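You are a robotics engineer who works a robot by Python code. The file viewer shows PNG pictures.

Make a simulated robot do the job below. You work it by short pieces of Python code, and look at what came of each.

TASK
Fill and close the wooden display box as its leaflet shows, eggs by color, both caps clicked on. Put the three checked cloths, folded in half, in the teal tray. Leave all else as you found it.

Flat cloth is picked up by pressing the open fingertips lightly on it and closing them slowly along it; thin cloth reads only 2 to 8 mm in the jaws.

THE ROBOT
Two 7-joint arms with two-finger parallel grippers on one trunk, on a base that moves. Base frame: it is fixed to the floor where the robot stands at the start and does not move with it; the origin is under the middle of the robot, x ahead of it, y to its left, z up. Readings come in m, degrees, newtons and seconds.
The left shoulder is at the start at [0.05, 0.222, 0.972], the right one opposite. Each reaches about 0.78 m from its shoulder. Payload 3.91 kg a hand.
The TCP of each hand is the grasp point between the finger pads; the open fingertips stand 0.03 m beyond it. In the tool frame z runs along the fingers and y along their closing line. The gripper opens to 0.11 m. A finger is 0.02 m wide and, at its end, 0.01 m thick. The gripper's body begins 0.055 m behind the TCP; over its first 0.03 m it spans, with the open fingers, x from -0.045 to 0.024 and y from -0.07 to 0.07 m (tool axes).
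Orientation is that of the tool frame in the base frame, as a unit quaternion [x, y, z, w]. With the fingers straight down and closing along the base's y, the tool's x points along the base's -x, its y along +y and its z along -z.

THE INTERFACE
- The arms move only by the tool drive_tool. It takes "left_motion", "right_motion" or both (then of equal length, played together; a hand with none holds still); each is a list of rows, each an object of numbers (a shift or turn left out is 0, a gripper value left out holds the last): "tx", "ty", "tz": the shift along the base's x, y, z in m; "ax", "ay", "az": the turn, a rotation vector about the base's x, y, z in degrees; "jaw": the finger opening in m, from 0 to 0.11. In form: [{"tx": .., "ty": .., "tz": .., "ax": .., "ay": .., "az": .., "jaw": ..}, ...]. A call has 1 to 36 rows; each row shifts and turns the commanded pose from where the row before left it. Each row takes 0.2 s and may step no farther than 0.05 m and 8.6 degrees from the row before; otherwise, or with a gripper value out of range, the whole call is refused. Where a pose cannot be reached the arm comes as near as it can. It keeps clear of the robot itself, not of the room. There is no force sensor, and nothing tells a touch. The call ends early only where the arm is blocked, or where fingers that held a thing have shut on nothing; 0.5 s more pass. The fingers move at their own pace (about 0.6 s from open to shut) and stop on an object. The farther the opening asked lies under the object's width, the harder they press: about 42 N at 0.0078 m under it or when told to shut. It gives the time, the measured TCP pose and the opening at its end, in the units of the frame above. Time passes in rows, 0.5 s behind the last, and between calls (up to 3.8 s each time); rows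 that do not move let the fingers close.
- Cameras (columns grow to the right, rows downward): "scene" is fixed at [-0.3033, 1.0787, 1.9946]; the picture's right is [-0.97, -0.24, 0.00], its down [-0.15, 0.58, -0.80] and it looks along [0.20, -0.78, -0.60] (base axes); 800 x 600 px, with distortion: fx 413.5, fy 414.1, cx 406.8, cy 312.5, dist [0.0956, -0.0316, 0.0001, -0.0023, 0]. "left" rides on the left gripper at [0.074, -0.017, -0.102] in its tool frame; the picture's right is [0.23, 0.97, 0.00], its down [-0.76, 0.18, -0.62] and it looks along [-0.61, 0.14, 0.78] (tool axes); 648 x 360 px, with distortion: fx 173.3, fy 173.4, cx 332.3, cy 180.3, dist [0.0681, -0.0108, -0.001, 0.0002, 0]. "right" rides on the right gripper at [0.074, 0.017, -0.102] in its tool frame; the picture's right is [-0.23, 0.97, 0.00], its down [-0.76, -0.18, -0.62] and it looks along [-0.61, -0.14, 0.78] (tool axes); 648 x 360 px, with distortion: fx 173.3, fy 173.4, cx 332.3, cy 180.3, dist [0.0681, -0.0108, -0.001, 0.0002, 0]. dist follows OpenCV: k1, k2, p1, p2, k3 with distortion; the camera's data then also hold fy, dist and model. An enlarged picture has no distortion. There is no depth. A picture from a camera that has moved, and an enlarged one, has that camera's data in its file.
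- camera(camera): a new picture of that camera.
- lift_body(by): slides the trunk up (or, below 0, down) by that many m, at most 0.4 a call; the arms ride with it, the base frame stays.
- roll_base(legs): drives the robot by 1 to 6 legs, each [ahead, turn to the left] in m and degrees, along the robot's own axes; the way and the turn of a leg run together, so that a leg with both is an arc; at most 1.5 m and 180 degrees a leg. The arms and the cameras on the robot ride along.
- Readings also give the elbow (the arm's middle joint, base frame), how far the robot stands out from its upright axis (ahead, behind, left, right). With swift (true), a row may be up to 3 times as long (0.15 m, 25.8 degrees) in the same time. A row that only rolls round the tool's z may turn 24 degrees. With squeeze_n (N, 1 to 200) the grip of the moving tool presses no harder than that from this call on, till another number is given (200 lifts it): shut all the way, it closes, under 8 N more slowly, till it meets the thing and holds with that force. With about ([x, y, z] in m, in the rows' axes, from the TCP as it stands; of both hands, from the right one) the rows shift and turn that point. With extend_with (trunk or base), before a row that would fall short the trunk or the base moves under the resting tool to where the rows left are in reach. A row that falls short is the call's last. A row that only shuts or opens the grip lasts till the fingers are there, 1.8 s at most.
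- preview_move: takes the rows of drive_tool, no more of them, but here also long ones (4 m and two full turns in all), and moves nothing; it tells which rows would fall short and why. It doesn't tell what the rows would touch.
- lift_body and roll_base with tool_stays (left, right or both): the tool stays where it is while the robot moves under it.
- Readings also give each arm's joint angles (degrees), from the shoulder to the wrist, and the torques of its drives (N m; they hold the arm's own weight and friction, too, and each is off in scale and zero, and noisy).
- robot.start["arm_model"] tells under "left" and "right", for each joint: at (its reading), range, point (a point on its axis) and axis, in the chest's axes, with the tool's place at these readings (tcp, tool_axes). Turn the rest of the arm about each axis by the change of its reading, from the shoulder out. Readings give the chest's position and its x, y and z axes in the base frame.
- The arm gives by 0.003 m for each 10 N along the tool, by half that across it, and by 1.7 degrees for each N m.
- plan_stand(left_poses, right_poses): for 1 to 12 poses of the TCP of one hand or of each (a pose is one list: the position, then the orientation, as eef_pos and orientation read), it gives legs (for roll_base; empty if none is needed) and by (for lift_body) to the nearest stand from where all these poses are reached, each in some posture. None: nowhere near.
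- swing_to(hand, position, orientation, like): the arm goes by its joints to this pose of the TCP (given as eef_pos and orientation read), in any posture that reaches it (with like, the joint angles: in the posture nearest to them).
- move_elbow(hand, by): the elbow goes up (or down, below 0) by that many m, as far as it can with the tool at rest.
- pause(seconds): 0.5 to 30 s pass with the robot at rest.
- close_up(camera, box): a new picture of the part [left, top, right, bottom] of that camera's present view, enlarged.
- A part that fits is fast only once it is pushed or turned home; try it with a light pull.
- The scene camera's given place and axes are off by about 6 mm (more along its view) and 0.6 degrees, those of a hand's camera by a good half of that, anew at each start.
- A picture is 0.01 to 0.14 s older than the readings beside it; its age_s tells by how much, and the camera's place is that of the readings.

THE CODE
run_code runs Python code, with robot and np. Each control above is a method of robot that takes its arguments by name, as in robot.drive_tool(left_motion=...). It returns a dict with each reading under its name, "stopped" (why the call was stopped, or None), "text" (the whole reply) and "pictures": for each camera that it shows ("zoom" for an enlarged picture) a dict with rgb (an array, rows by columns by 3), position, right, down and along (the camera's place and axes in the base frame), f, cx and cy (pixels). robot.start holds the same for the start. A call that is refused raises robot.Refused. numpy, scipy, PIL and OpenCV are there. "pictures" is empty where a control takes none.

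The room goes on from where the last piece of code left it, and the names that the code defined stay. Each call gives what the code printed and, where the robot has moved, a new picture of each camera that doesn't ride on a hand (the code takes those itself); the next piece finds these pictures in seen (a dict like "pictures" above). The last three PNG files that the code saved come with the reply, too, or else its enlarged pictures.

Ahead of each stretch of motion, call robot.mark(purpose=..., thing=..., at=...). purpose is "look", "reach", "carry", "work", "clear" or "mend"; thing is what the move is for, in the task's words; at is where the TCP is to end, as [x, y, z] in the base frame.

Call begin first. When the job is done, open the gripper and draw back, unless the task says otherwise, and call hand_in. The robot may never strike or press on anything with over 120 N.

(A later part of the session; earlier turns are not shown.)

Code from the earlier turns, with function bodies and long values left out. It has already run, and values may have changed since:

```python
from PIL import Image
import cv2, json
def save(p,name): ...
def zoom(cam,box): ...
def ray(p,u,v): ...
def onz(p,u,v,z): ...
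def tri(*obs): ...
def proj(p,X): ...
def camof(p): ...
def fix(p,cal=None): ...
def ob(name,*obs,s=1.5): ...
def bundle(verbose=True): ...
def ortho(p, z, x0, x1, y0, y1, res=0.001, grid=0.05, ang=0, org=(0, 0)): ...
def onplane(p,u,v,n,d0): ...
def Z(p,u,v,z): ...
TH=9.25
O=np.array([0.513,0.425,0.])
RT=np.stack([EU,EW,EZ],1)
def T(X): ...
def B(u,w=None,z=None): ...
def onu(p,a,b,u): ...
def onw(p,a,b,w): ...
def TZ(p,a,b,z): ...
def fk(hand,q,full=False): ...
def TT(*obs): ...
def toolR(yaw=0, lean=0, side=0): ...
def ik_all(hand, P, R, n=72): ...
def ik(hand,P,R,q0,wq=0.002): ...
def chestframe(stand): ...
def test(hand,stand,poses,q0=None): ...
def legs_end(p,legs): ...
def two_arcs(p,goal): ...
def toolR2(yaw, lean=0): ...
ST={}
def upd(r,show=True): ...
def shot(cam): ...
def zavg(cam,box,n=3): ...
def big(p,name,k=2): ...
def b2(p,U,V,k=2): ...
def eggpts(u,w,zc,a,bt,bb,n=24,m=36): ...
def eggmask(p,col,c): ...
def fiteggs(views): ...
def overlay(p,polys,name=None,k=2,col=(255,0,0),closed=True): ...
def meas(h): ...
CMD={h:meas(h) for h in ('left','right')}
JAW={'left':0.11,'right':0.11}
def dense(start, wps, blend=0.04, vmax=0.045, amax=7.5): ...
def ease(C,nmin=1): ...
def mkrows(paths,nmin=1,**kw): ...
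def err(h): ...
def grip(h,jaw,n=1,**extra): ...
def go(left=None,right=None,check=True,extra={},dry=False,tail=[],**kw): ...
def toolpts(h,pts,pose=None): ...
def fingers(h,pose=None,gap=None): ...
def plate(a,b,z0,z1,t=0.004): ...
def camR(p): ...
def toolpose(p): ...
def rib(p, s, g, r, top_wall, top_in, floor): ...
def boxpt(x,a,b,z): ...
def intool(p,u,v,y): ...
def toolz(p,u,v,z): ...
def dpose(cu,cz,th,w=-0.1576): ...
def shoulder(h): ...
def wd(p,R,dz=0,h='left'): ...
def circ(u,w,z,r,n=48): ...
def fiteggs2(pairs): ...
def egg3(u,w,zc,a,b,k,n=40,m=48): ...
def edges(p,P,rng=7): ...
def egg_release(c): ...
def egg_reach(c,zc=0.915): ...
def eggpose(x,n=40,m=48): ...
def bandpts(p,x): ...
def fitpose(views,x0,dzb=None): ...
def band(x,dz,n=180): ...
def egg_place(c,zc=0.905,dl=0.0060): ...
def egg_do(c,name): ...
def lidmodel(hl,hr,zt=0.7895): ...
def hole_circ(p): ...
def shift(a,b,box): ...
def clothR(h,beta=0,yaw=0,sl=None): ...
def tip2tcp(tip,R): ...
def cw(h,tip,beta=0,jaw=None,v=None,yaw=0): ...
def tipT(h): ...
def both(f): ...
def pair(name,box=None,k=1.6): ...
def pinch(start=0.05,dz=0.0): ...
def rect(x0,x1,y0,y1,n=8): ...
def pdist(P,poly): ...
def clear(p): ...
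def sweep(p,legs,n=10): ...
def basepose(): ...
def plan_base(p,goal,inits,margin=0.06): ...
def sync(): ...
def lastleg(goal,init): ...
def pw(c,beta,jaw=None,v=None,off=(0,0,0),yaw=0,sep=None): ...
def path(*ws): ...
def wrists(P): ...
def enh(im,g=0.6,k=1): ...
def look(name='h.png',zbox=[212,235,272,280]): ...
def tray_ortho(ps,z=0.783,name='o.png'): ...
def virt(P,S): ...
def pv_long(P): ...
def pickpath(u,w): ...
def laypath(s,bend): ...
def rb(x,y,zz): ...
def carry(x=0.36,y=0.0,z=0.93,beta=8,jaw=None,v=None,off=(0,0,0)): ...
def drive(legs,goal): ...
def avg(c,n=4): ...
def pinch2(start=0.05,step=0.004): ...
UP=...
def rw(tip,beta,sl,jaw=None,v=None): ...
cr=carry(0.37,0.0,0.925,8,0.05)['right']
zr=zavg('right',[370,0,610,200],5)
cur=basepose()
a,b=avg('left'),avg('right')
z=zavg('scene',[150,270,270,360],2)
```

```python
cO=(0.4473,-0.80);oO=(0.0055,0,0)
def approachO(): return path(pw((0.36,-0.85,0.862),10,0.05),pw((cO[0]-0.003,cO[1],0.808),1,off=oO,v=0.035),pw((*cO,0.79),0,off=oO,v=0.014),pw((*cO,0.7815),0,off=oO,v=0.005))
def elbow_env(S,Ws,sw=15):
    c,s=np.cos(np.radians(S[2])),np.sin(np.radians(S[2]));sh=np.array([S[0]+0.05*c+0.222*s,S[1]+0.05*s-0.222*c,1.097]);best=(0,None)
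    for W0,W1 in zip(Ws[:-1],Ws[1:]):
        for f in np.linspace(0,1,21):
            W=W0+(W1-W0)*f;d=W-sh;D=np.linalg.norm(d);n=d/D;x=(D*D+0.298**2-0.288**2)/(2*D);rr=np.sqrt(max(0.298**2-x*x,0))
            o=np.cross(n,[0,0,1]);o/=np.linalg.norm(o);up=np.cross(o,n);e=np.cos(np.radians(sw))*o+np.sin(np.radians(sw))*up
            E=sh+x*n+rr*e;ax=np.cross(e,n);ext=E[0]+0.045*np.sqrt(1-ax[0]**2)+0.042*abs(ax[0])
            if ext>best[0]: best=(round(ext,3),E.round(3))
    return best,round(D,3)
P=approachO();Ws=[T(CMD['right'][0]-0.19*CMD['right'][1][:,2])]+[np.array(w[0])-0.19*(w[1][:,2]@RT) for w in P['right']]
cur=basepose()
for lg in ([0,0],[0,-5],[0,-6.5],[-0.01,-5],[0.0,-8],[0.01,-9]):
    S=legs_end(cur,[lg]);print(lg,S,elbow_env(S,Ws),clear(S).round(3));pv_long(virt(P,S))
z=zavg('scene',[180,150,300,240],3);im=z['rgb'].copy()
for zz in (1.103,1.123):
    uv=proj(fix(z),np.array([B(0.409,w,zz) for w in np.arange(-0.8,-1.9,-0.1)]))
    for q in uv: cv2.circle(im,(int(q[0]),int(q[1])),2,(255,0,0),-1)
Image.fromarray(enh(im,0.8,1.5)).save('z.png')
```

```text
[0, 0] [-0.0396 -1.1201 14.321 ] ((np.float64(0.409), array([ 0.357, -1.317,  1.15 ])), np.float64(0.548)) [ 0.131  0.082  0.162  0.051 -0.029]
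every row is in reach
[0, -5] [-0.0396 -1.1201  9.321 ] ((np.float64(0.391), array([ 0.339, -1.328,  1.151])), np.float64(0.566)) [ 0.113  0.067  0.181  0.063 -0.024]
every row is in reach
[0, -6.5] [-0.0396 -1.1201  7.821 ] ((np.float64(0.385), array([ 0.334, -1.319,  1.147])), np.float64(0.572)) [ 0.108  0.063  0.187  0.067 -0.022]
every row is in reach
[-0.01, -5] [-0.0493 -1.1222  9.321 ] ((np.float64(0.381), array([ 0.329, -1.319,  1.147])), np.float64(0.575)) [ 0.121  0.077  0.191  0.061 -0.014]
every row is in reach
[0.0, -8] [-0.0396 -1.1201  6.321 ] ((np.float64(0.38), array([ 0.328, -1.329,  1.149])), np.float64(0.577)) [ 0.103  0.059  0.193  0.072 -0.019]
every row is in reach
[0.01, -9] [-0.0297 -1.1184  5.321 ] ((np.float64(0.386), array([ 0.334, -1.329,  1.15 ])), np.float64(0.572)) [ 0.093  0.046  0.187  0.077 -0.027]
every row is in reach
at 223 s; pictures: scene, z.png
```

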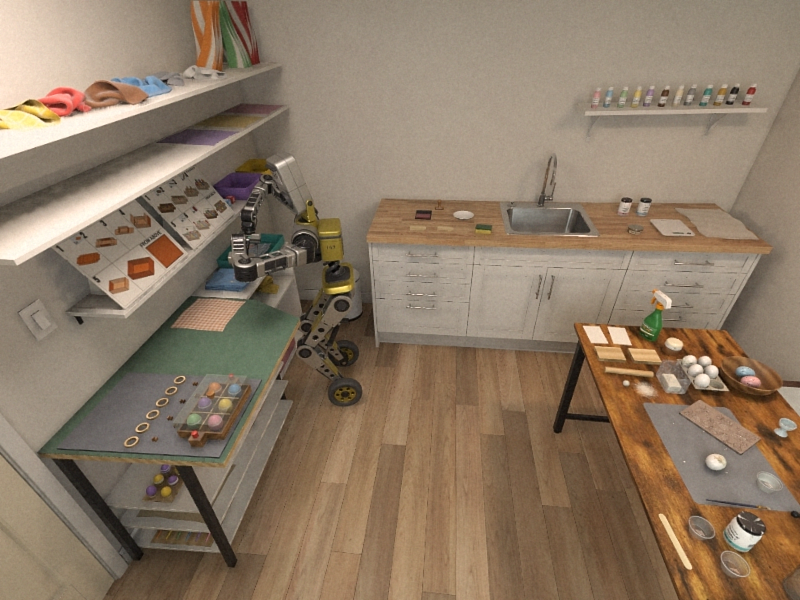

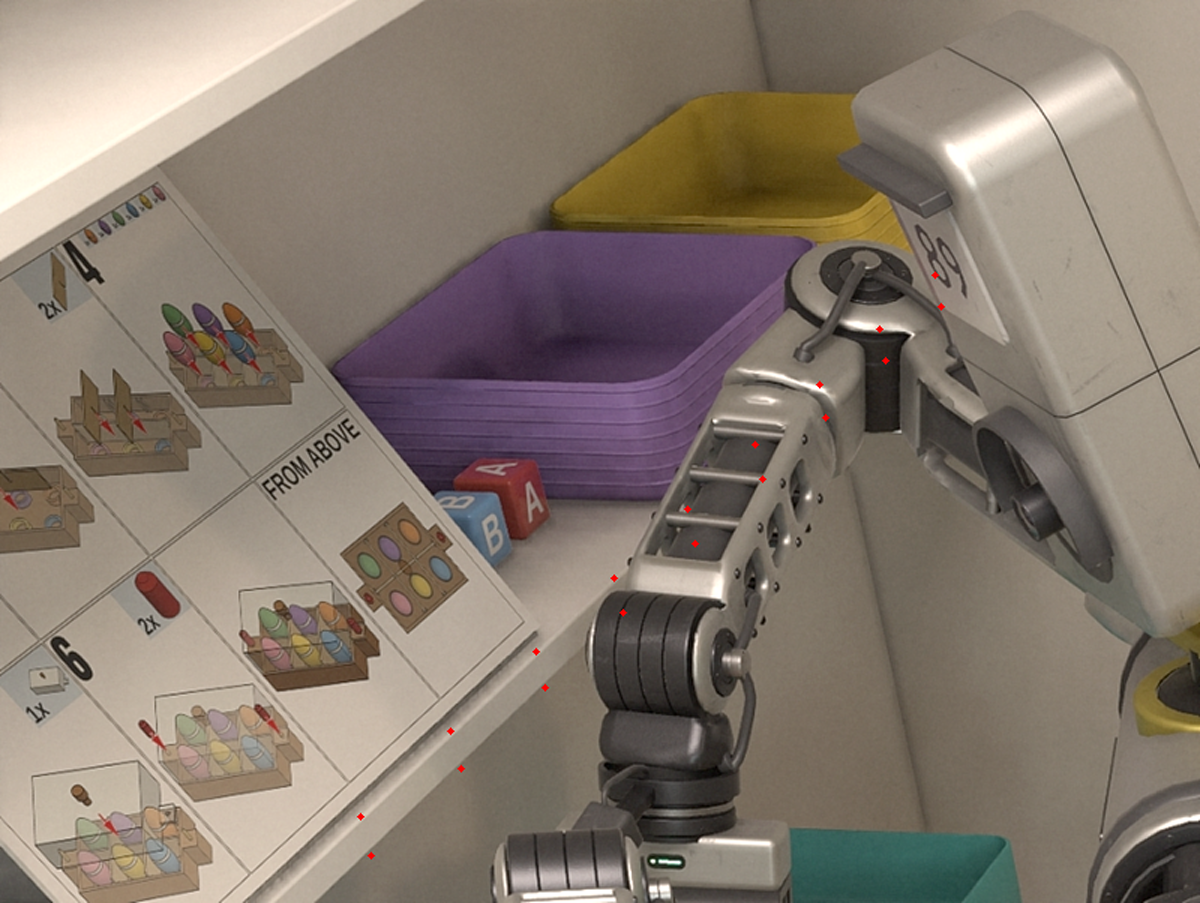

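```python
def arm_env(S,Ws,sw=15,zs=1.097,h='right'):
    sg=1 if h=='right' else -1
    c,s=np.cos(np.radians(S[2])),np.sin(np.radians(S[2]));sh=np.array([S[0]+0.05*c+sg*0.222*s,S[1]+0.05*s-sg*0.222*c,zs]);best=(9,);be=(9,)
    for W0,W1 in zip(Ws[:-1],Ws[1:]):
        for f in np.linspace(0,1,21):
            W=W0+(W1-W0)*f;d=W-sh;D=np.linalg.norm(d);n=d/D;x=(D*D+0.298**2-0.288**2)/(2*D);rr=np.sqrt(max(0.298**2-x*x,0))
            o=sg*np.cross(n,[0,0,1]);o/=np.linalg.norm(o);up=sg*np.cross(o,n);e=np.cos(np.radians(sw))*o+np.sin(np.radians(sw))*up
            E=sh+x*n+rr*e;Q=E+(W-E)*np.linspace(0,1,30)[:,None]
            dd=np.hypot(np.maximum(0.409-Q[:,0],0),np.maximum(1.103-Q[:,2],0))
            if dd.min()<best[0]: best=(round(float(dd.min()),3),Q[dd.argmin()].round(3).tolist())
            if dd[0]<be[0]: be=(round(float(dd[0]),3),E.round(3).tolist())
    return best,be
WW=lambda P,h='right':[np.array(w[0])-0.19*(w[1][:,2]@RT) for w in P[h]]
print('blue out',arm_env([-0.1189,-0.7067,5.33],[np.array([0.445,-0.67,0.997])]+WW(path(*UP))))
def appO(): return path(pw((0.33,-0.85,0.845),10,0.05),pw((0.425,cO[1],0.805),6,off=oO,v=0.035),pw((*cO,0.791),0,off=oO,v=0.016),pw((*cO,0.7815),0,off=oO,v=0.005))
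def upO(): return [pw((cO[0]-0.003,cO[1],0.797),5,off=oO,v=0.008),pw((cO[0]-0.018,cO[1],0.825),17,off=oO,v=0.016),pw((0.385,cO[1]-0.005,0.89),31,off=oO,v=0.025),pw((0.34,-0.87,0.945),28,v=0.035)]
for lg in ([0,-5],[0,-7],[-0.01,-5]):
    S=legs_end(cur,[lg])
    for zs in (1.097,1.05):
        print(lg,zs,'in',arm_env(S,[Ws[0]]+WW(appO()),zs=zs),'out',arm_env(S,[Ws[-1]]+WW(path(*upO())),zs=zs))
```

```text
blue out ((0.066, [0.38, -0.67, 1.043]), (0.16, [0.249, -0.923, 1.113]))
[0, -5] 1.097 in ((0.069, [0.34, -1.325, 1.146]), (0.069, [0.34, -1.325, 1.146])) out ((0.07, [0.365, -1.061, 1.048]), (0.08, [0.329, -1.282, 1.175]))
[0, -5] 1.05 in ((0.074, [0.335, -1.31, 1.118]), (0.074, [0.335, -1.31, 1.118])) out ((0.077, [0.367, -1.045, 1.038]), (0.086, [0.323, -1.284, 1.148]))
[0, -7] 1.097 in ((0.073, [0.373, -1.039, 1.04]), (0.077, [0.332, -1.316, 1.142])) out ((0.073, [0.372, -1.039, 1.04]), (0.087, [0.322, -1.27, 1.164]))
[0, -7] 1.05 in ((0.079, [0.377, -1.024, 1.031]), (0.081, [0.328, -1.321, 1.12])) out ((0.079, [0.375, -1.033, 1.031]), (0.093, [0.316, -1.263, 1.133]))
[-0.01, -5] 1.097 in ((0.073, [0.369, -1.04, 1.042]), (0.079, [0.33, -1.316, 1.142])) out ((0.074, [0.367, -1.033, 1.042]), (0.089, [0.32, -1.274, 1.166]))
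[-0.01, -5] 1.05 in ((0.079, [0.367, -1.022, 1.036]), (0.083, [0.326, -1.312, 1.117])) out ((0.079, [0.376, -1.016, 1.031]), (0.095, [0.314, -1.263, 1.133]))
at 223 s; pictures: none, as the robot has not moved
```

```python
r=upd(robot.roll_base(legs=[[0.0,-7]]),False);sync();print(basepose(),r['stopped'])
W0=T(CMD['right'][0]-0.19*CMD['right'][1][:,2]);env=arm_env(basepose(),[W0]+WW(appO()));print(env)
assert env[1][0]>0.068
r=go(**appO(),blend=0.03)
print(T(ST['left_elbow']),T(ST['right_elbow']),tipT('left'),tipT('right'))
a,b=pair('h.png')
z=zavg('scene',[150,220,290,340],2);Image.fromarray(z['rgb']).save('z.png')
```

```text
[-0.0397 -1.12    7.3746] None
((0.073, [0.374, -1.039, 1.039]), (0.076, [0.333, -1.327, 1.143]))
left 14 rows; T [ 0.4499 -0.6981  0.8127] err [-0.1 -0.3  1.9] [-0.06 -0.16  0.06] gap 0.05 q [ 82.  47. -97.  57. -75.  76. -90.] tq [10.77, -0.5, 4.65, -0.69, -0.06, 0.02, -0.05]
right 14 rows; T [ 0.4441 -0.9026  0.8127] err [-0.5 -0.4  1.9] [ 0.21 -0.19  0.12] gap 0.0485 q [  84.  -20. -108.   33.  -74.   66.  -31.] tq [11.29, -0.61, 2.93, -0.52, 0.01, -0.02, -0.08]
[ 0.1685 -0.6637  1.065 ] [ 0.2903 -1.179   1.062 ] [ 0.45   -0.7044  0.7834] [ 0.4442 -0.8963  0.7834]
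at 227 s; pictures: scene, h.png, z.png
```

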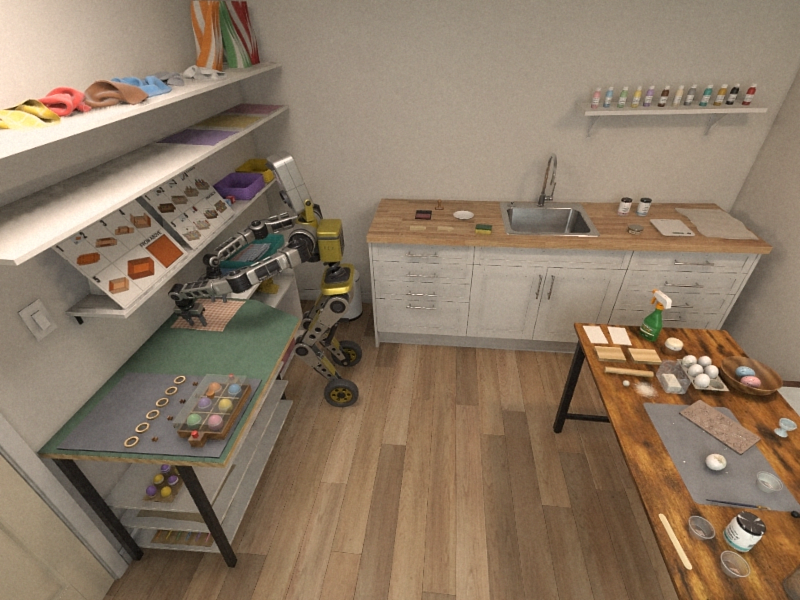

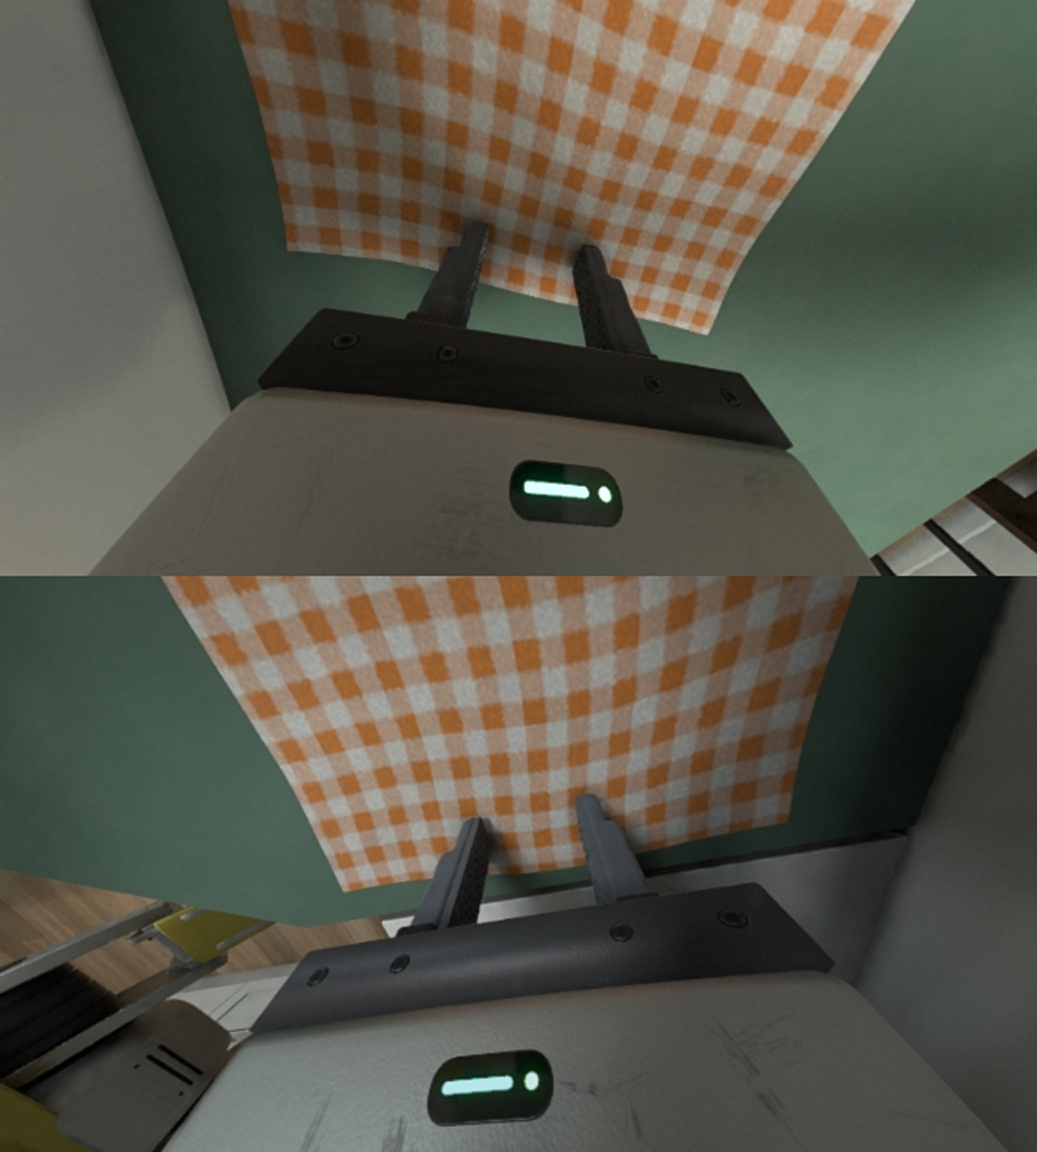

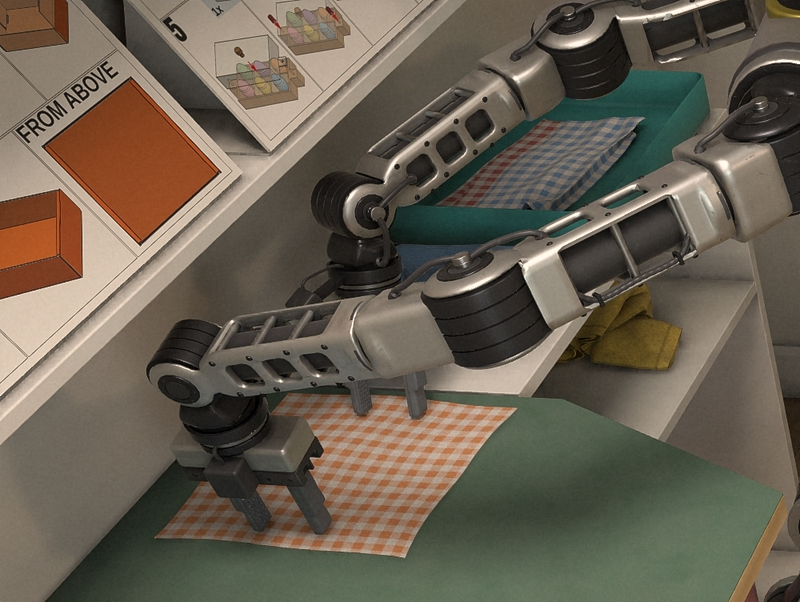

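```python
robot.mark(purpose='work',thing='orange checked cloth, pinched along its midline to fold it',at=[float(x) for x in B(cO[0],cO[1],0.811)])
pinch2()
a,b=pair('h.png')
im=np.hstack([ortho(p,0.781,0.31,0.59,-0.95,-0.65,res=0.0005,grid=0.05,ang=TH,org=O[:2]) for p in (a,b)])
Image.fromarray(enh(im,0.9)).save('o.png')
```

```text
left gap 0.0056 [ 0.45   -0.7051  0.7836] [-0.1 -1.   2.2] None
right gap 0.0067 [ 0.4438 -0.8956  0.7835] [-0.7  0.3  2.1] None
took 9.0
at 236 s; pictures: scene, h.png, o.png
```

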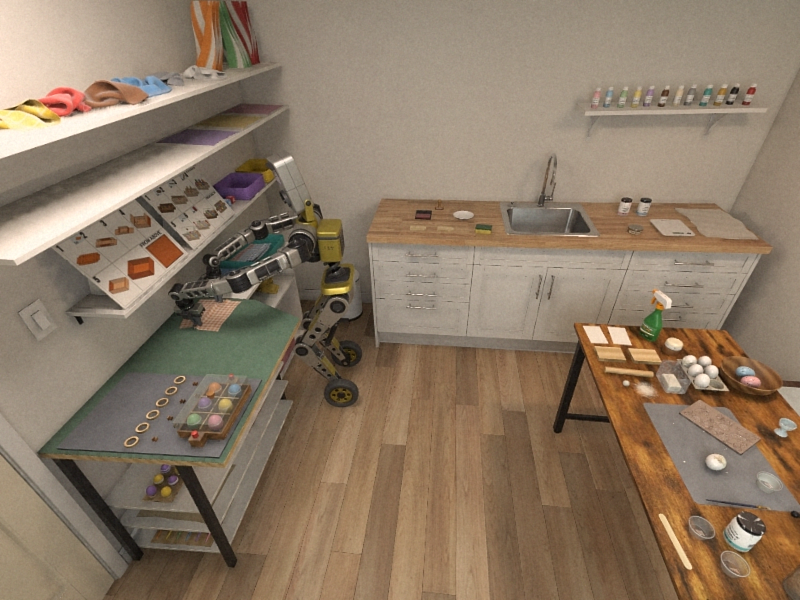

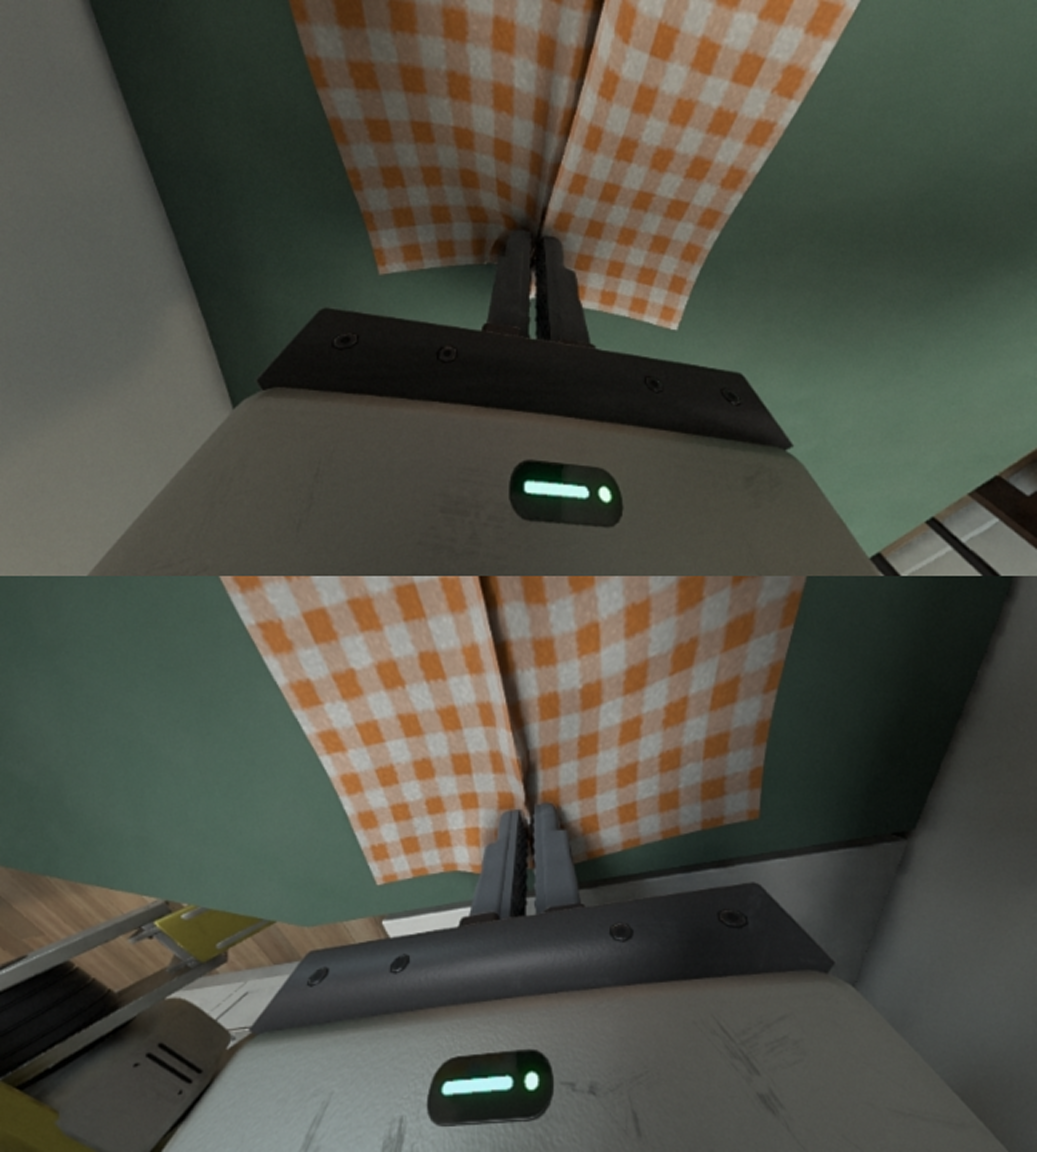

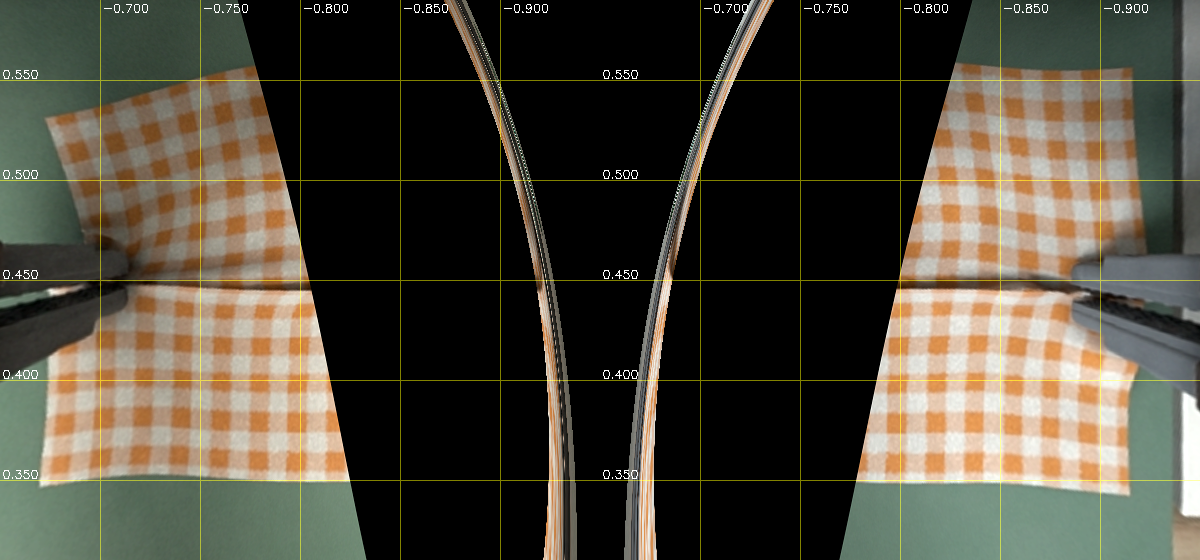

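```python
zl=zavg('left',[270,110,400,200],5);zr=zavg('right',[264,105,394,195],5)
Image.fromarray(enh(np.vstack([zl['rgb'],zr['rgb']]),0.7,1.6)).save('h.png')
z=zavg('scene',[175,290,245,340],5);Image.fromarray(enh(z['rgb'],0.8,1.6)).save('z.png')
```

```text
at 236 s; pictures: h.png, z.png
```

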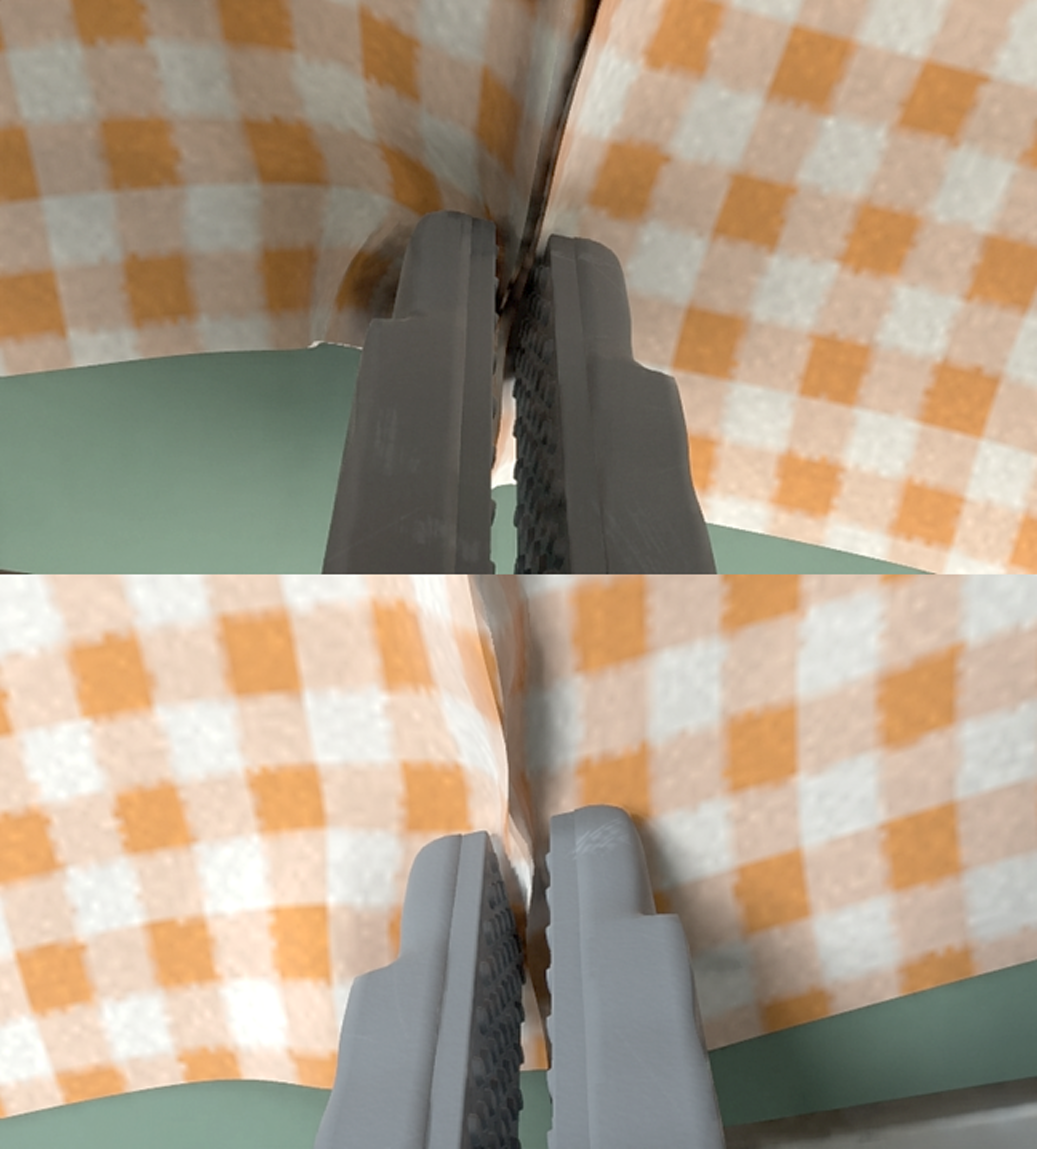

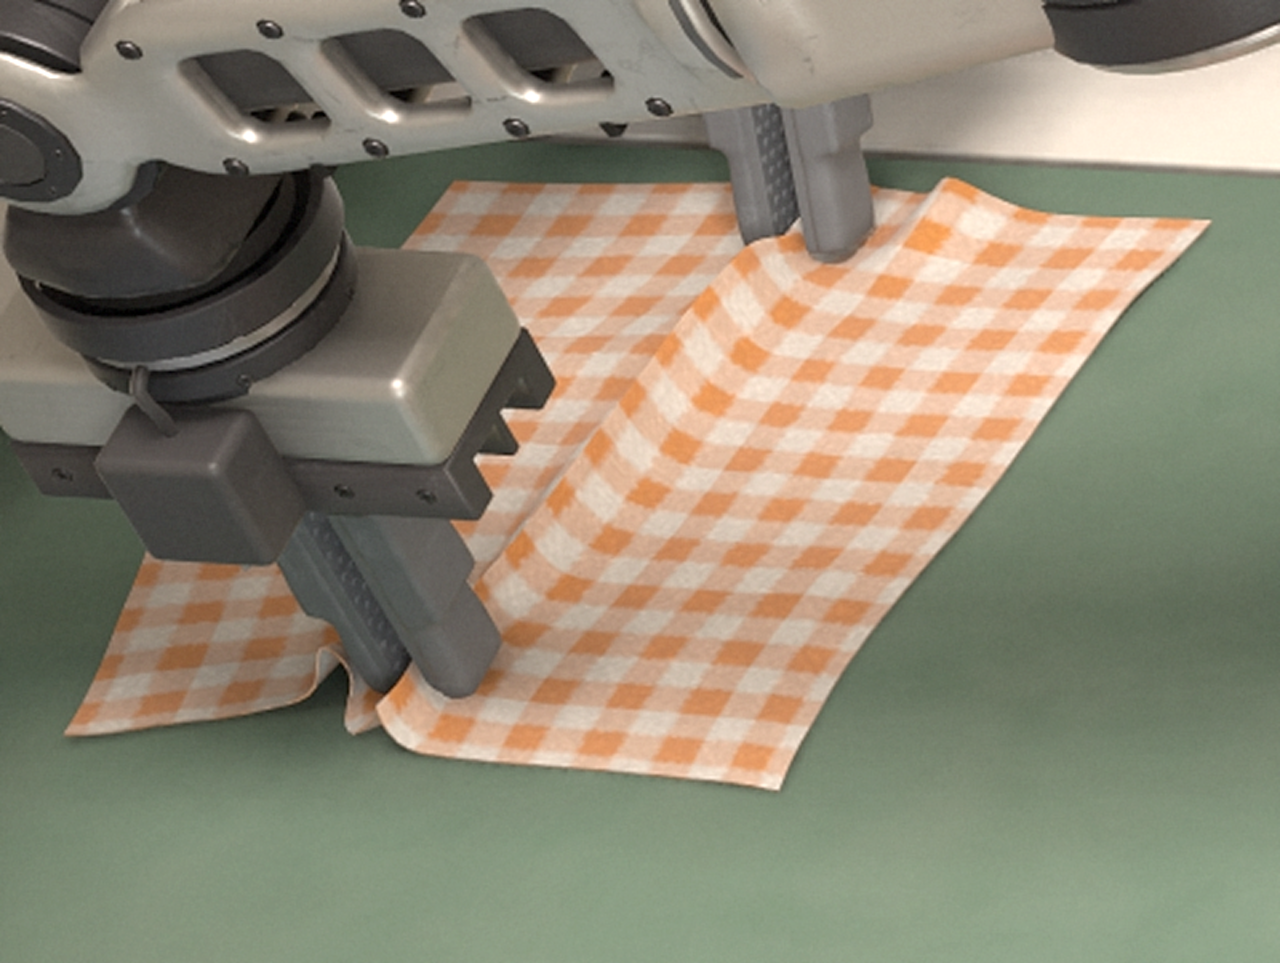

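```python
robot.mark(purpose='mend',thing='orange checked cloth, shallow pinch taken deeper',at=[float(x) for x in B(cO[0],cO[1],0.811)])
rows=[{'tz':0.004},{},{'jaw':0.032}]
r=robot.drive_tool(left_motion=rows,right_motion=rows);upd(r,False)
for h in CMD: CMD[h]=(CMD[h][0]+[0,0,0.004],CMD[h][1]);JAW[h]=0.032;print(h,r[h+'_finger_gap'],tipT(h),r['stopped'])
a,b=pair('h.png')
im=np.hstack([ortho(p,0.781,0.31,0.59,-0.95,-0.65,res=0.0005,grid=0.05,ang=TH,org=O[:2]) for p in (a,b)])
Image.fromarray(enh(im,0.9)).save('o.png')
z=zavg('scene',[175,290,245,340],5);Image.fromarray(enh(z['rgb'],0.8,1.6)).save('z.png')
```

```text
left 0.0318 [ 0.4496 -0.7034  0.7857] None
right 0.0314 [ 0.4443 -0.8963  0.7852] None
at 237 s; pictures: scene, h.png, o.png, z.png
```

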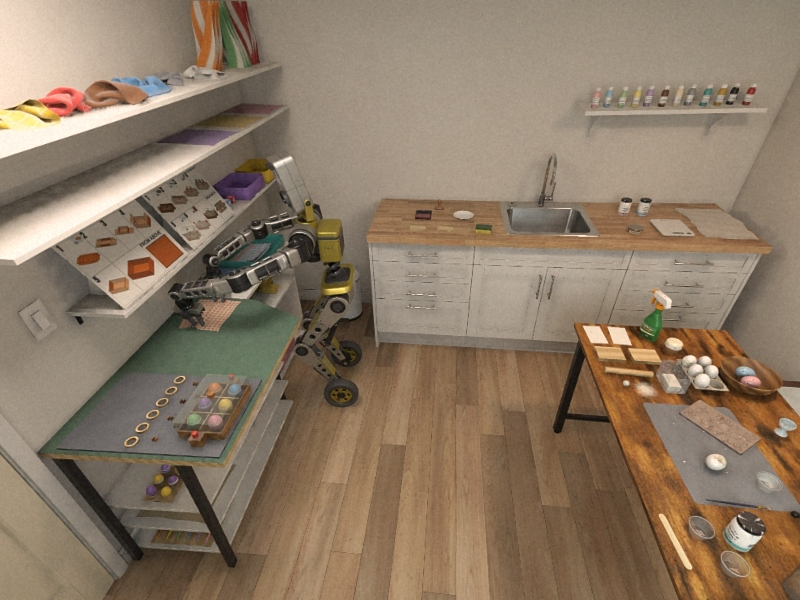

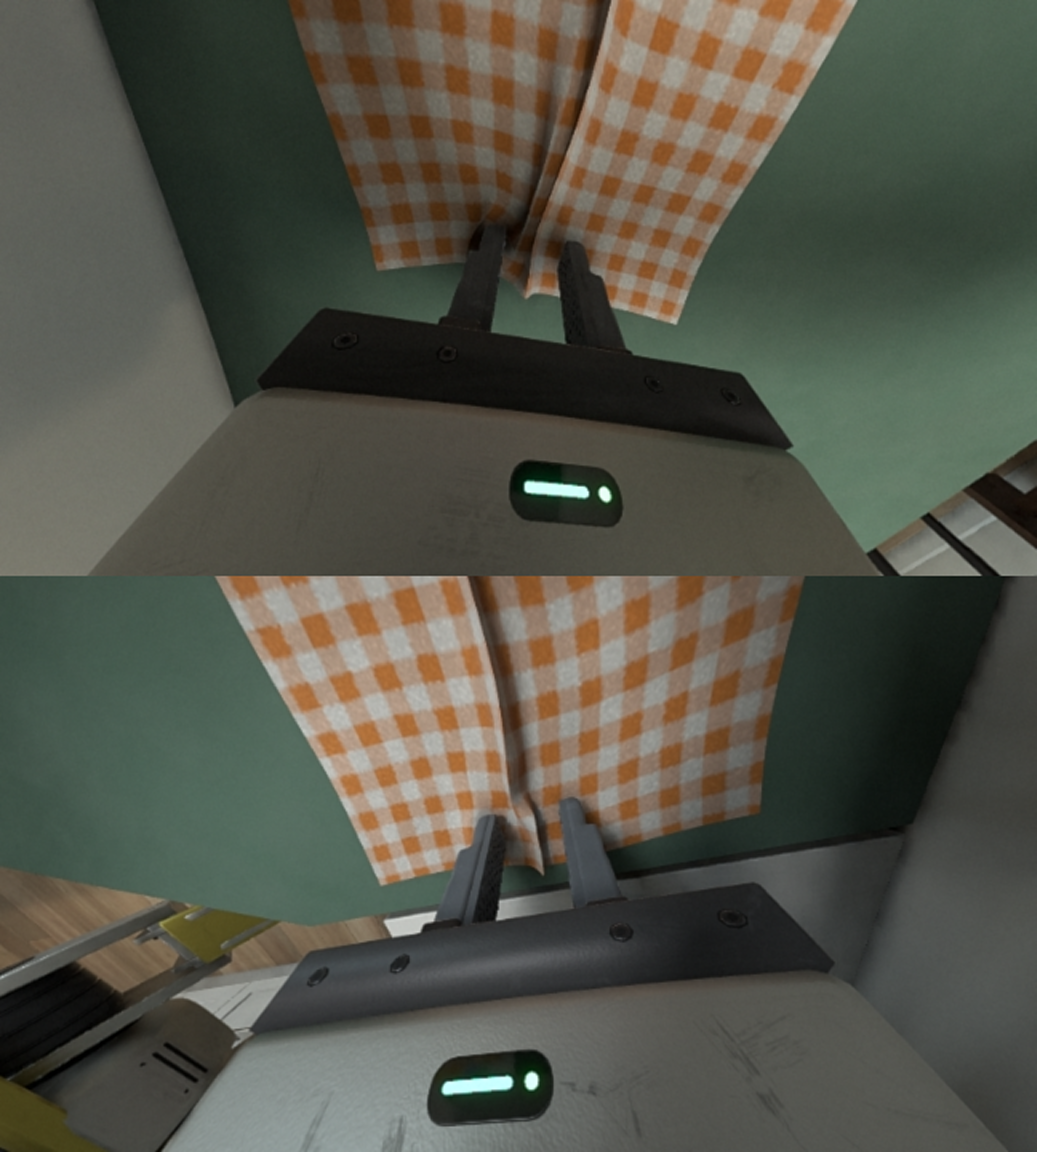

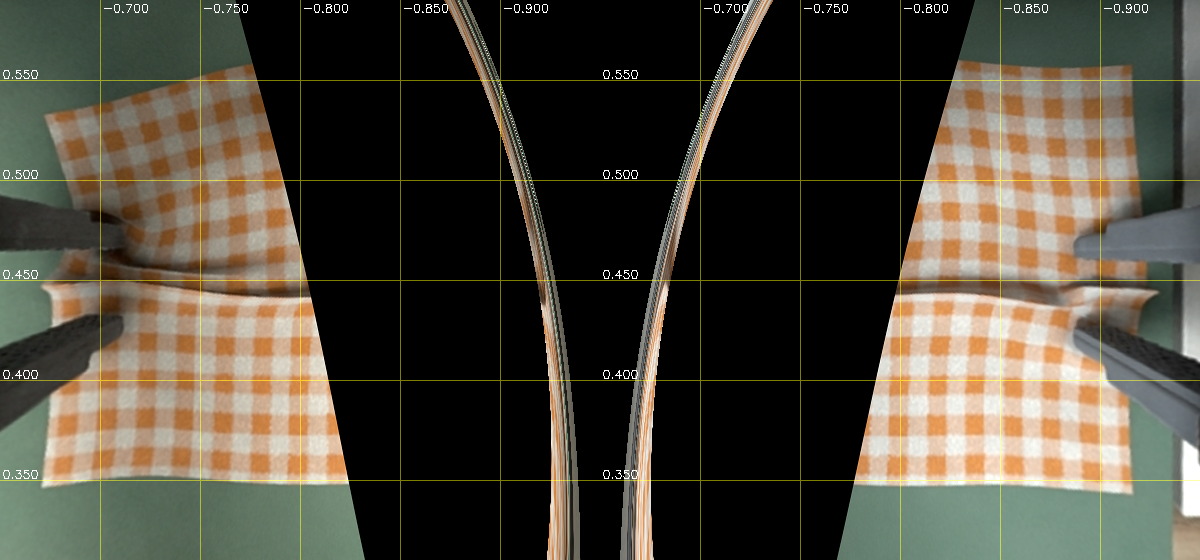

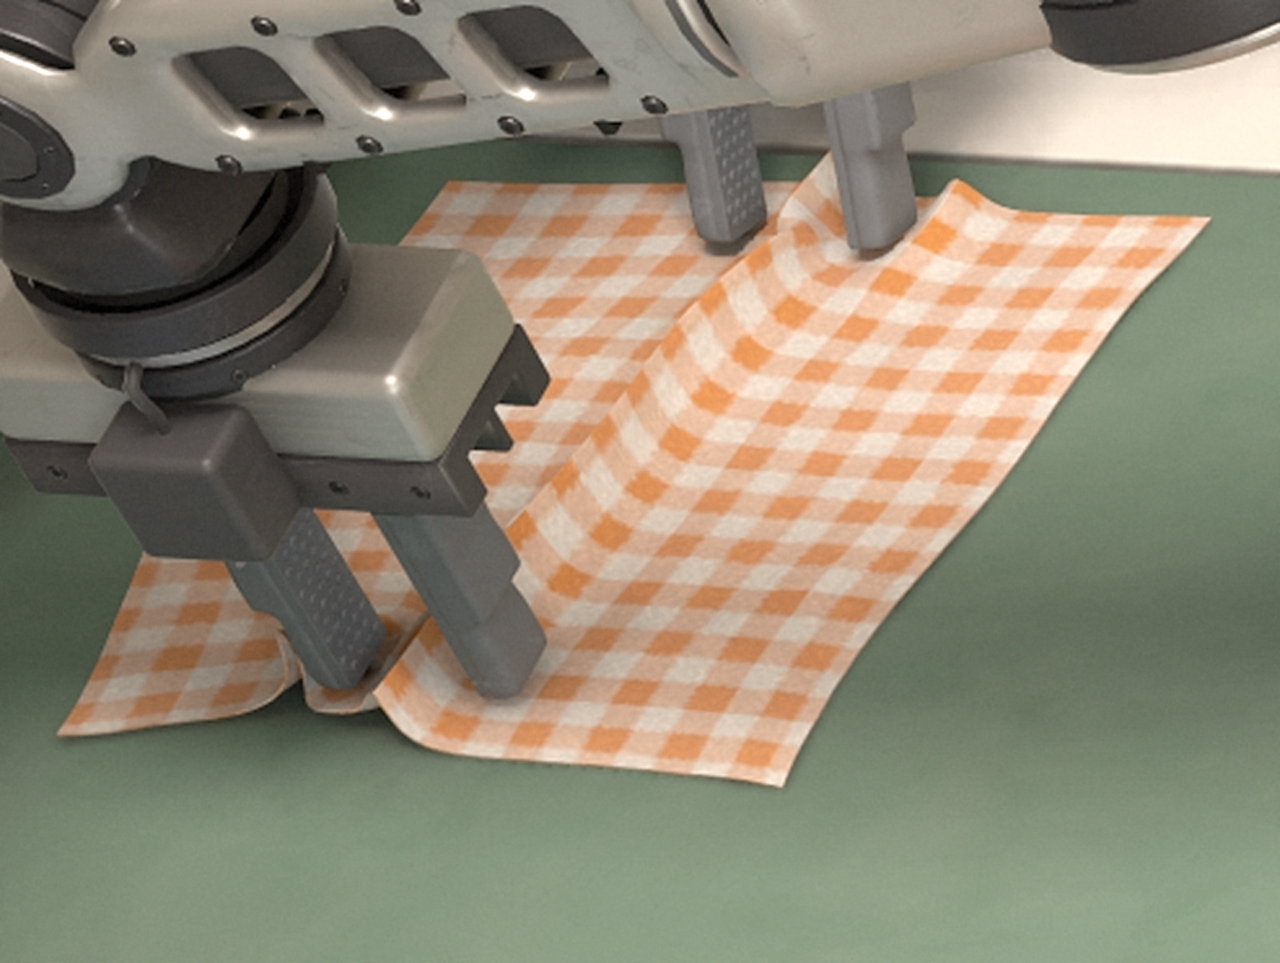

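```python
rows=[{'tz':-0.0035},{'tz':-0.00002}]+[{'jaw':j,'tz':-0.00002} for j in (0.028,0.024,0.02,0.016,0.012)]+[{'jaw':0.0},{}]
r=robot.drive_tool(left_motion=rows,right_motion=rows);upd(r,False)
for h in CMD: CMD[h]=(CMD[h][0]+[0,0,-0.0036],CMD[h][1]);JAW[h]=0.0;print(h,r[h+'_finger_gap'],tipT(h),r['stopped'])
a,b=pair('h.png')
im=np.hstack([ortho(p,0.781,0.31,0.59,-0.95,-0.65,res=0.0005,grid=0.05,ang=TH,org=O[:2]) for p in (a,b)])
Image.fromarray(enh(im,0.9)).save('o.png')
z=zavg('scene',[175,290,245,340],5);Image.fromarray(enh(z['rgb'],0.8,1.6)).save('z.png')
```

```text
left 0.0026 [ 0.4498 -0.7045  0.7833] None
right 0.0022 [ 0.4448 -0.8963  0.7834] None
at 244 s; pictures: scene, h.png, o.png, z.png
```

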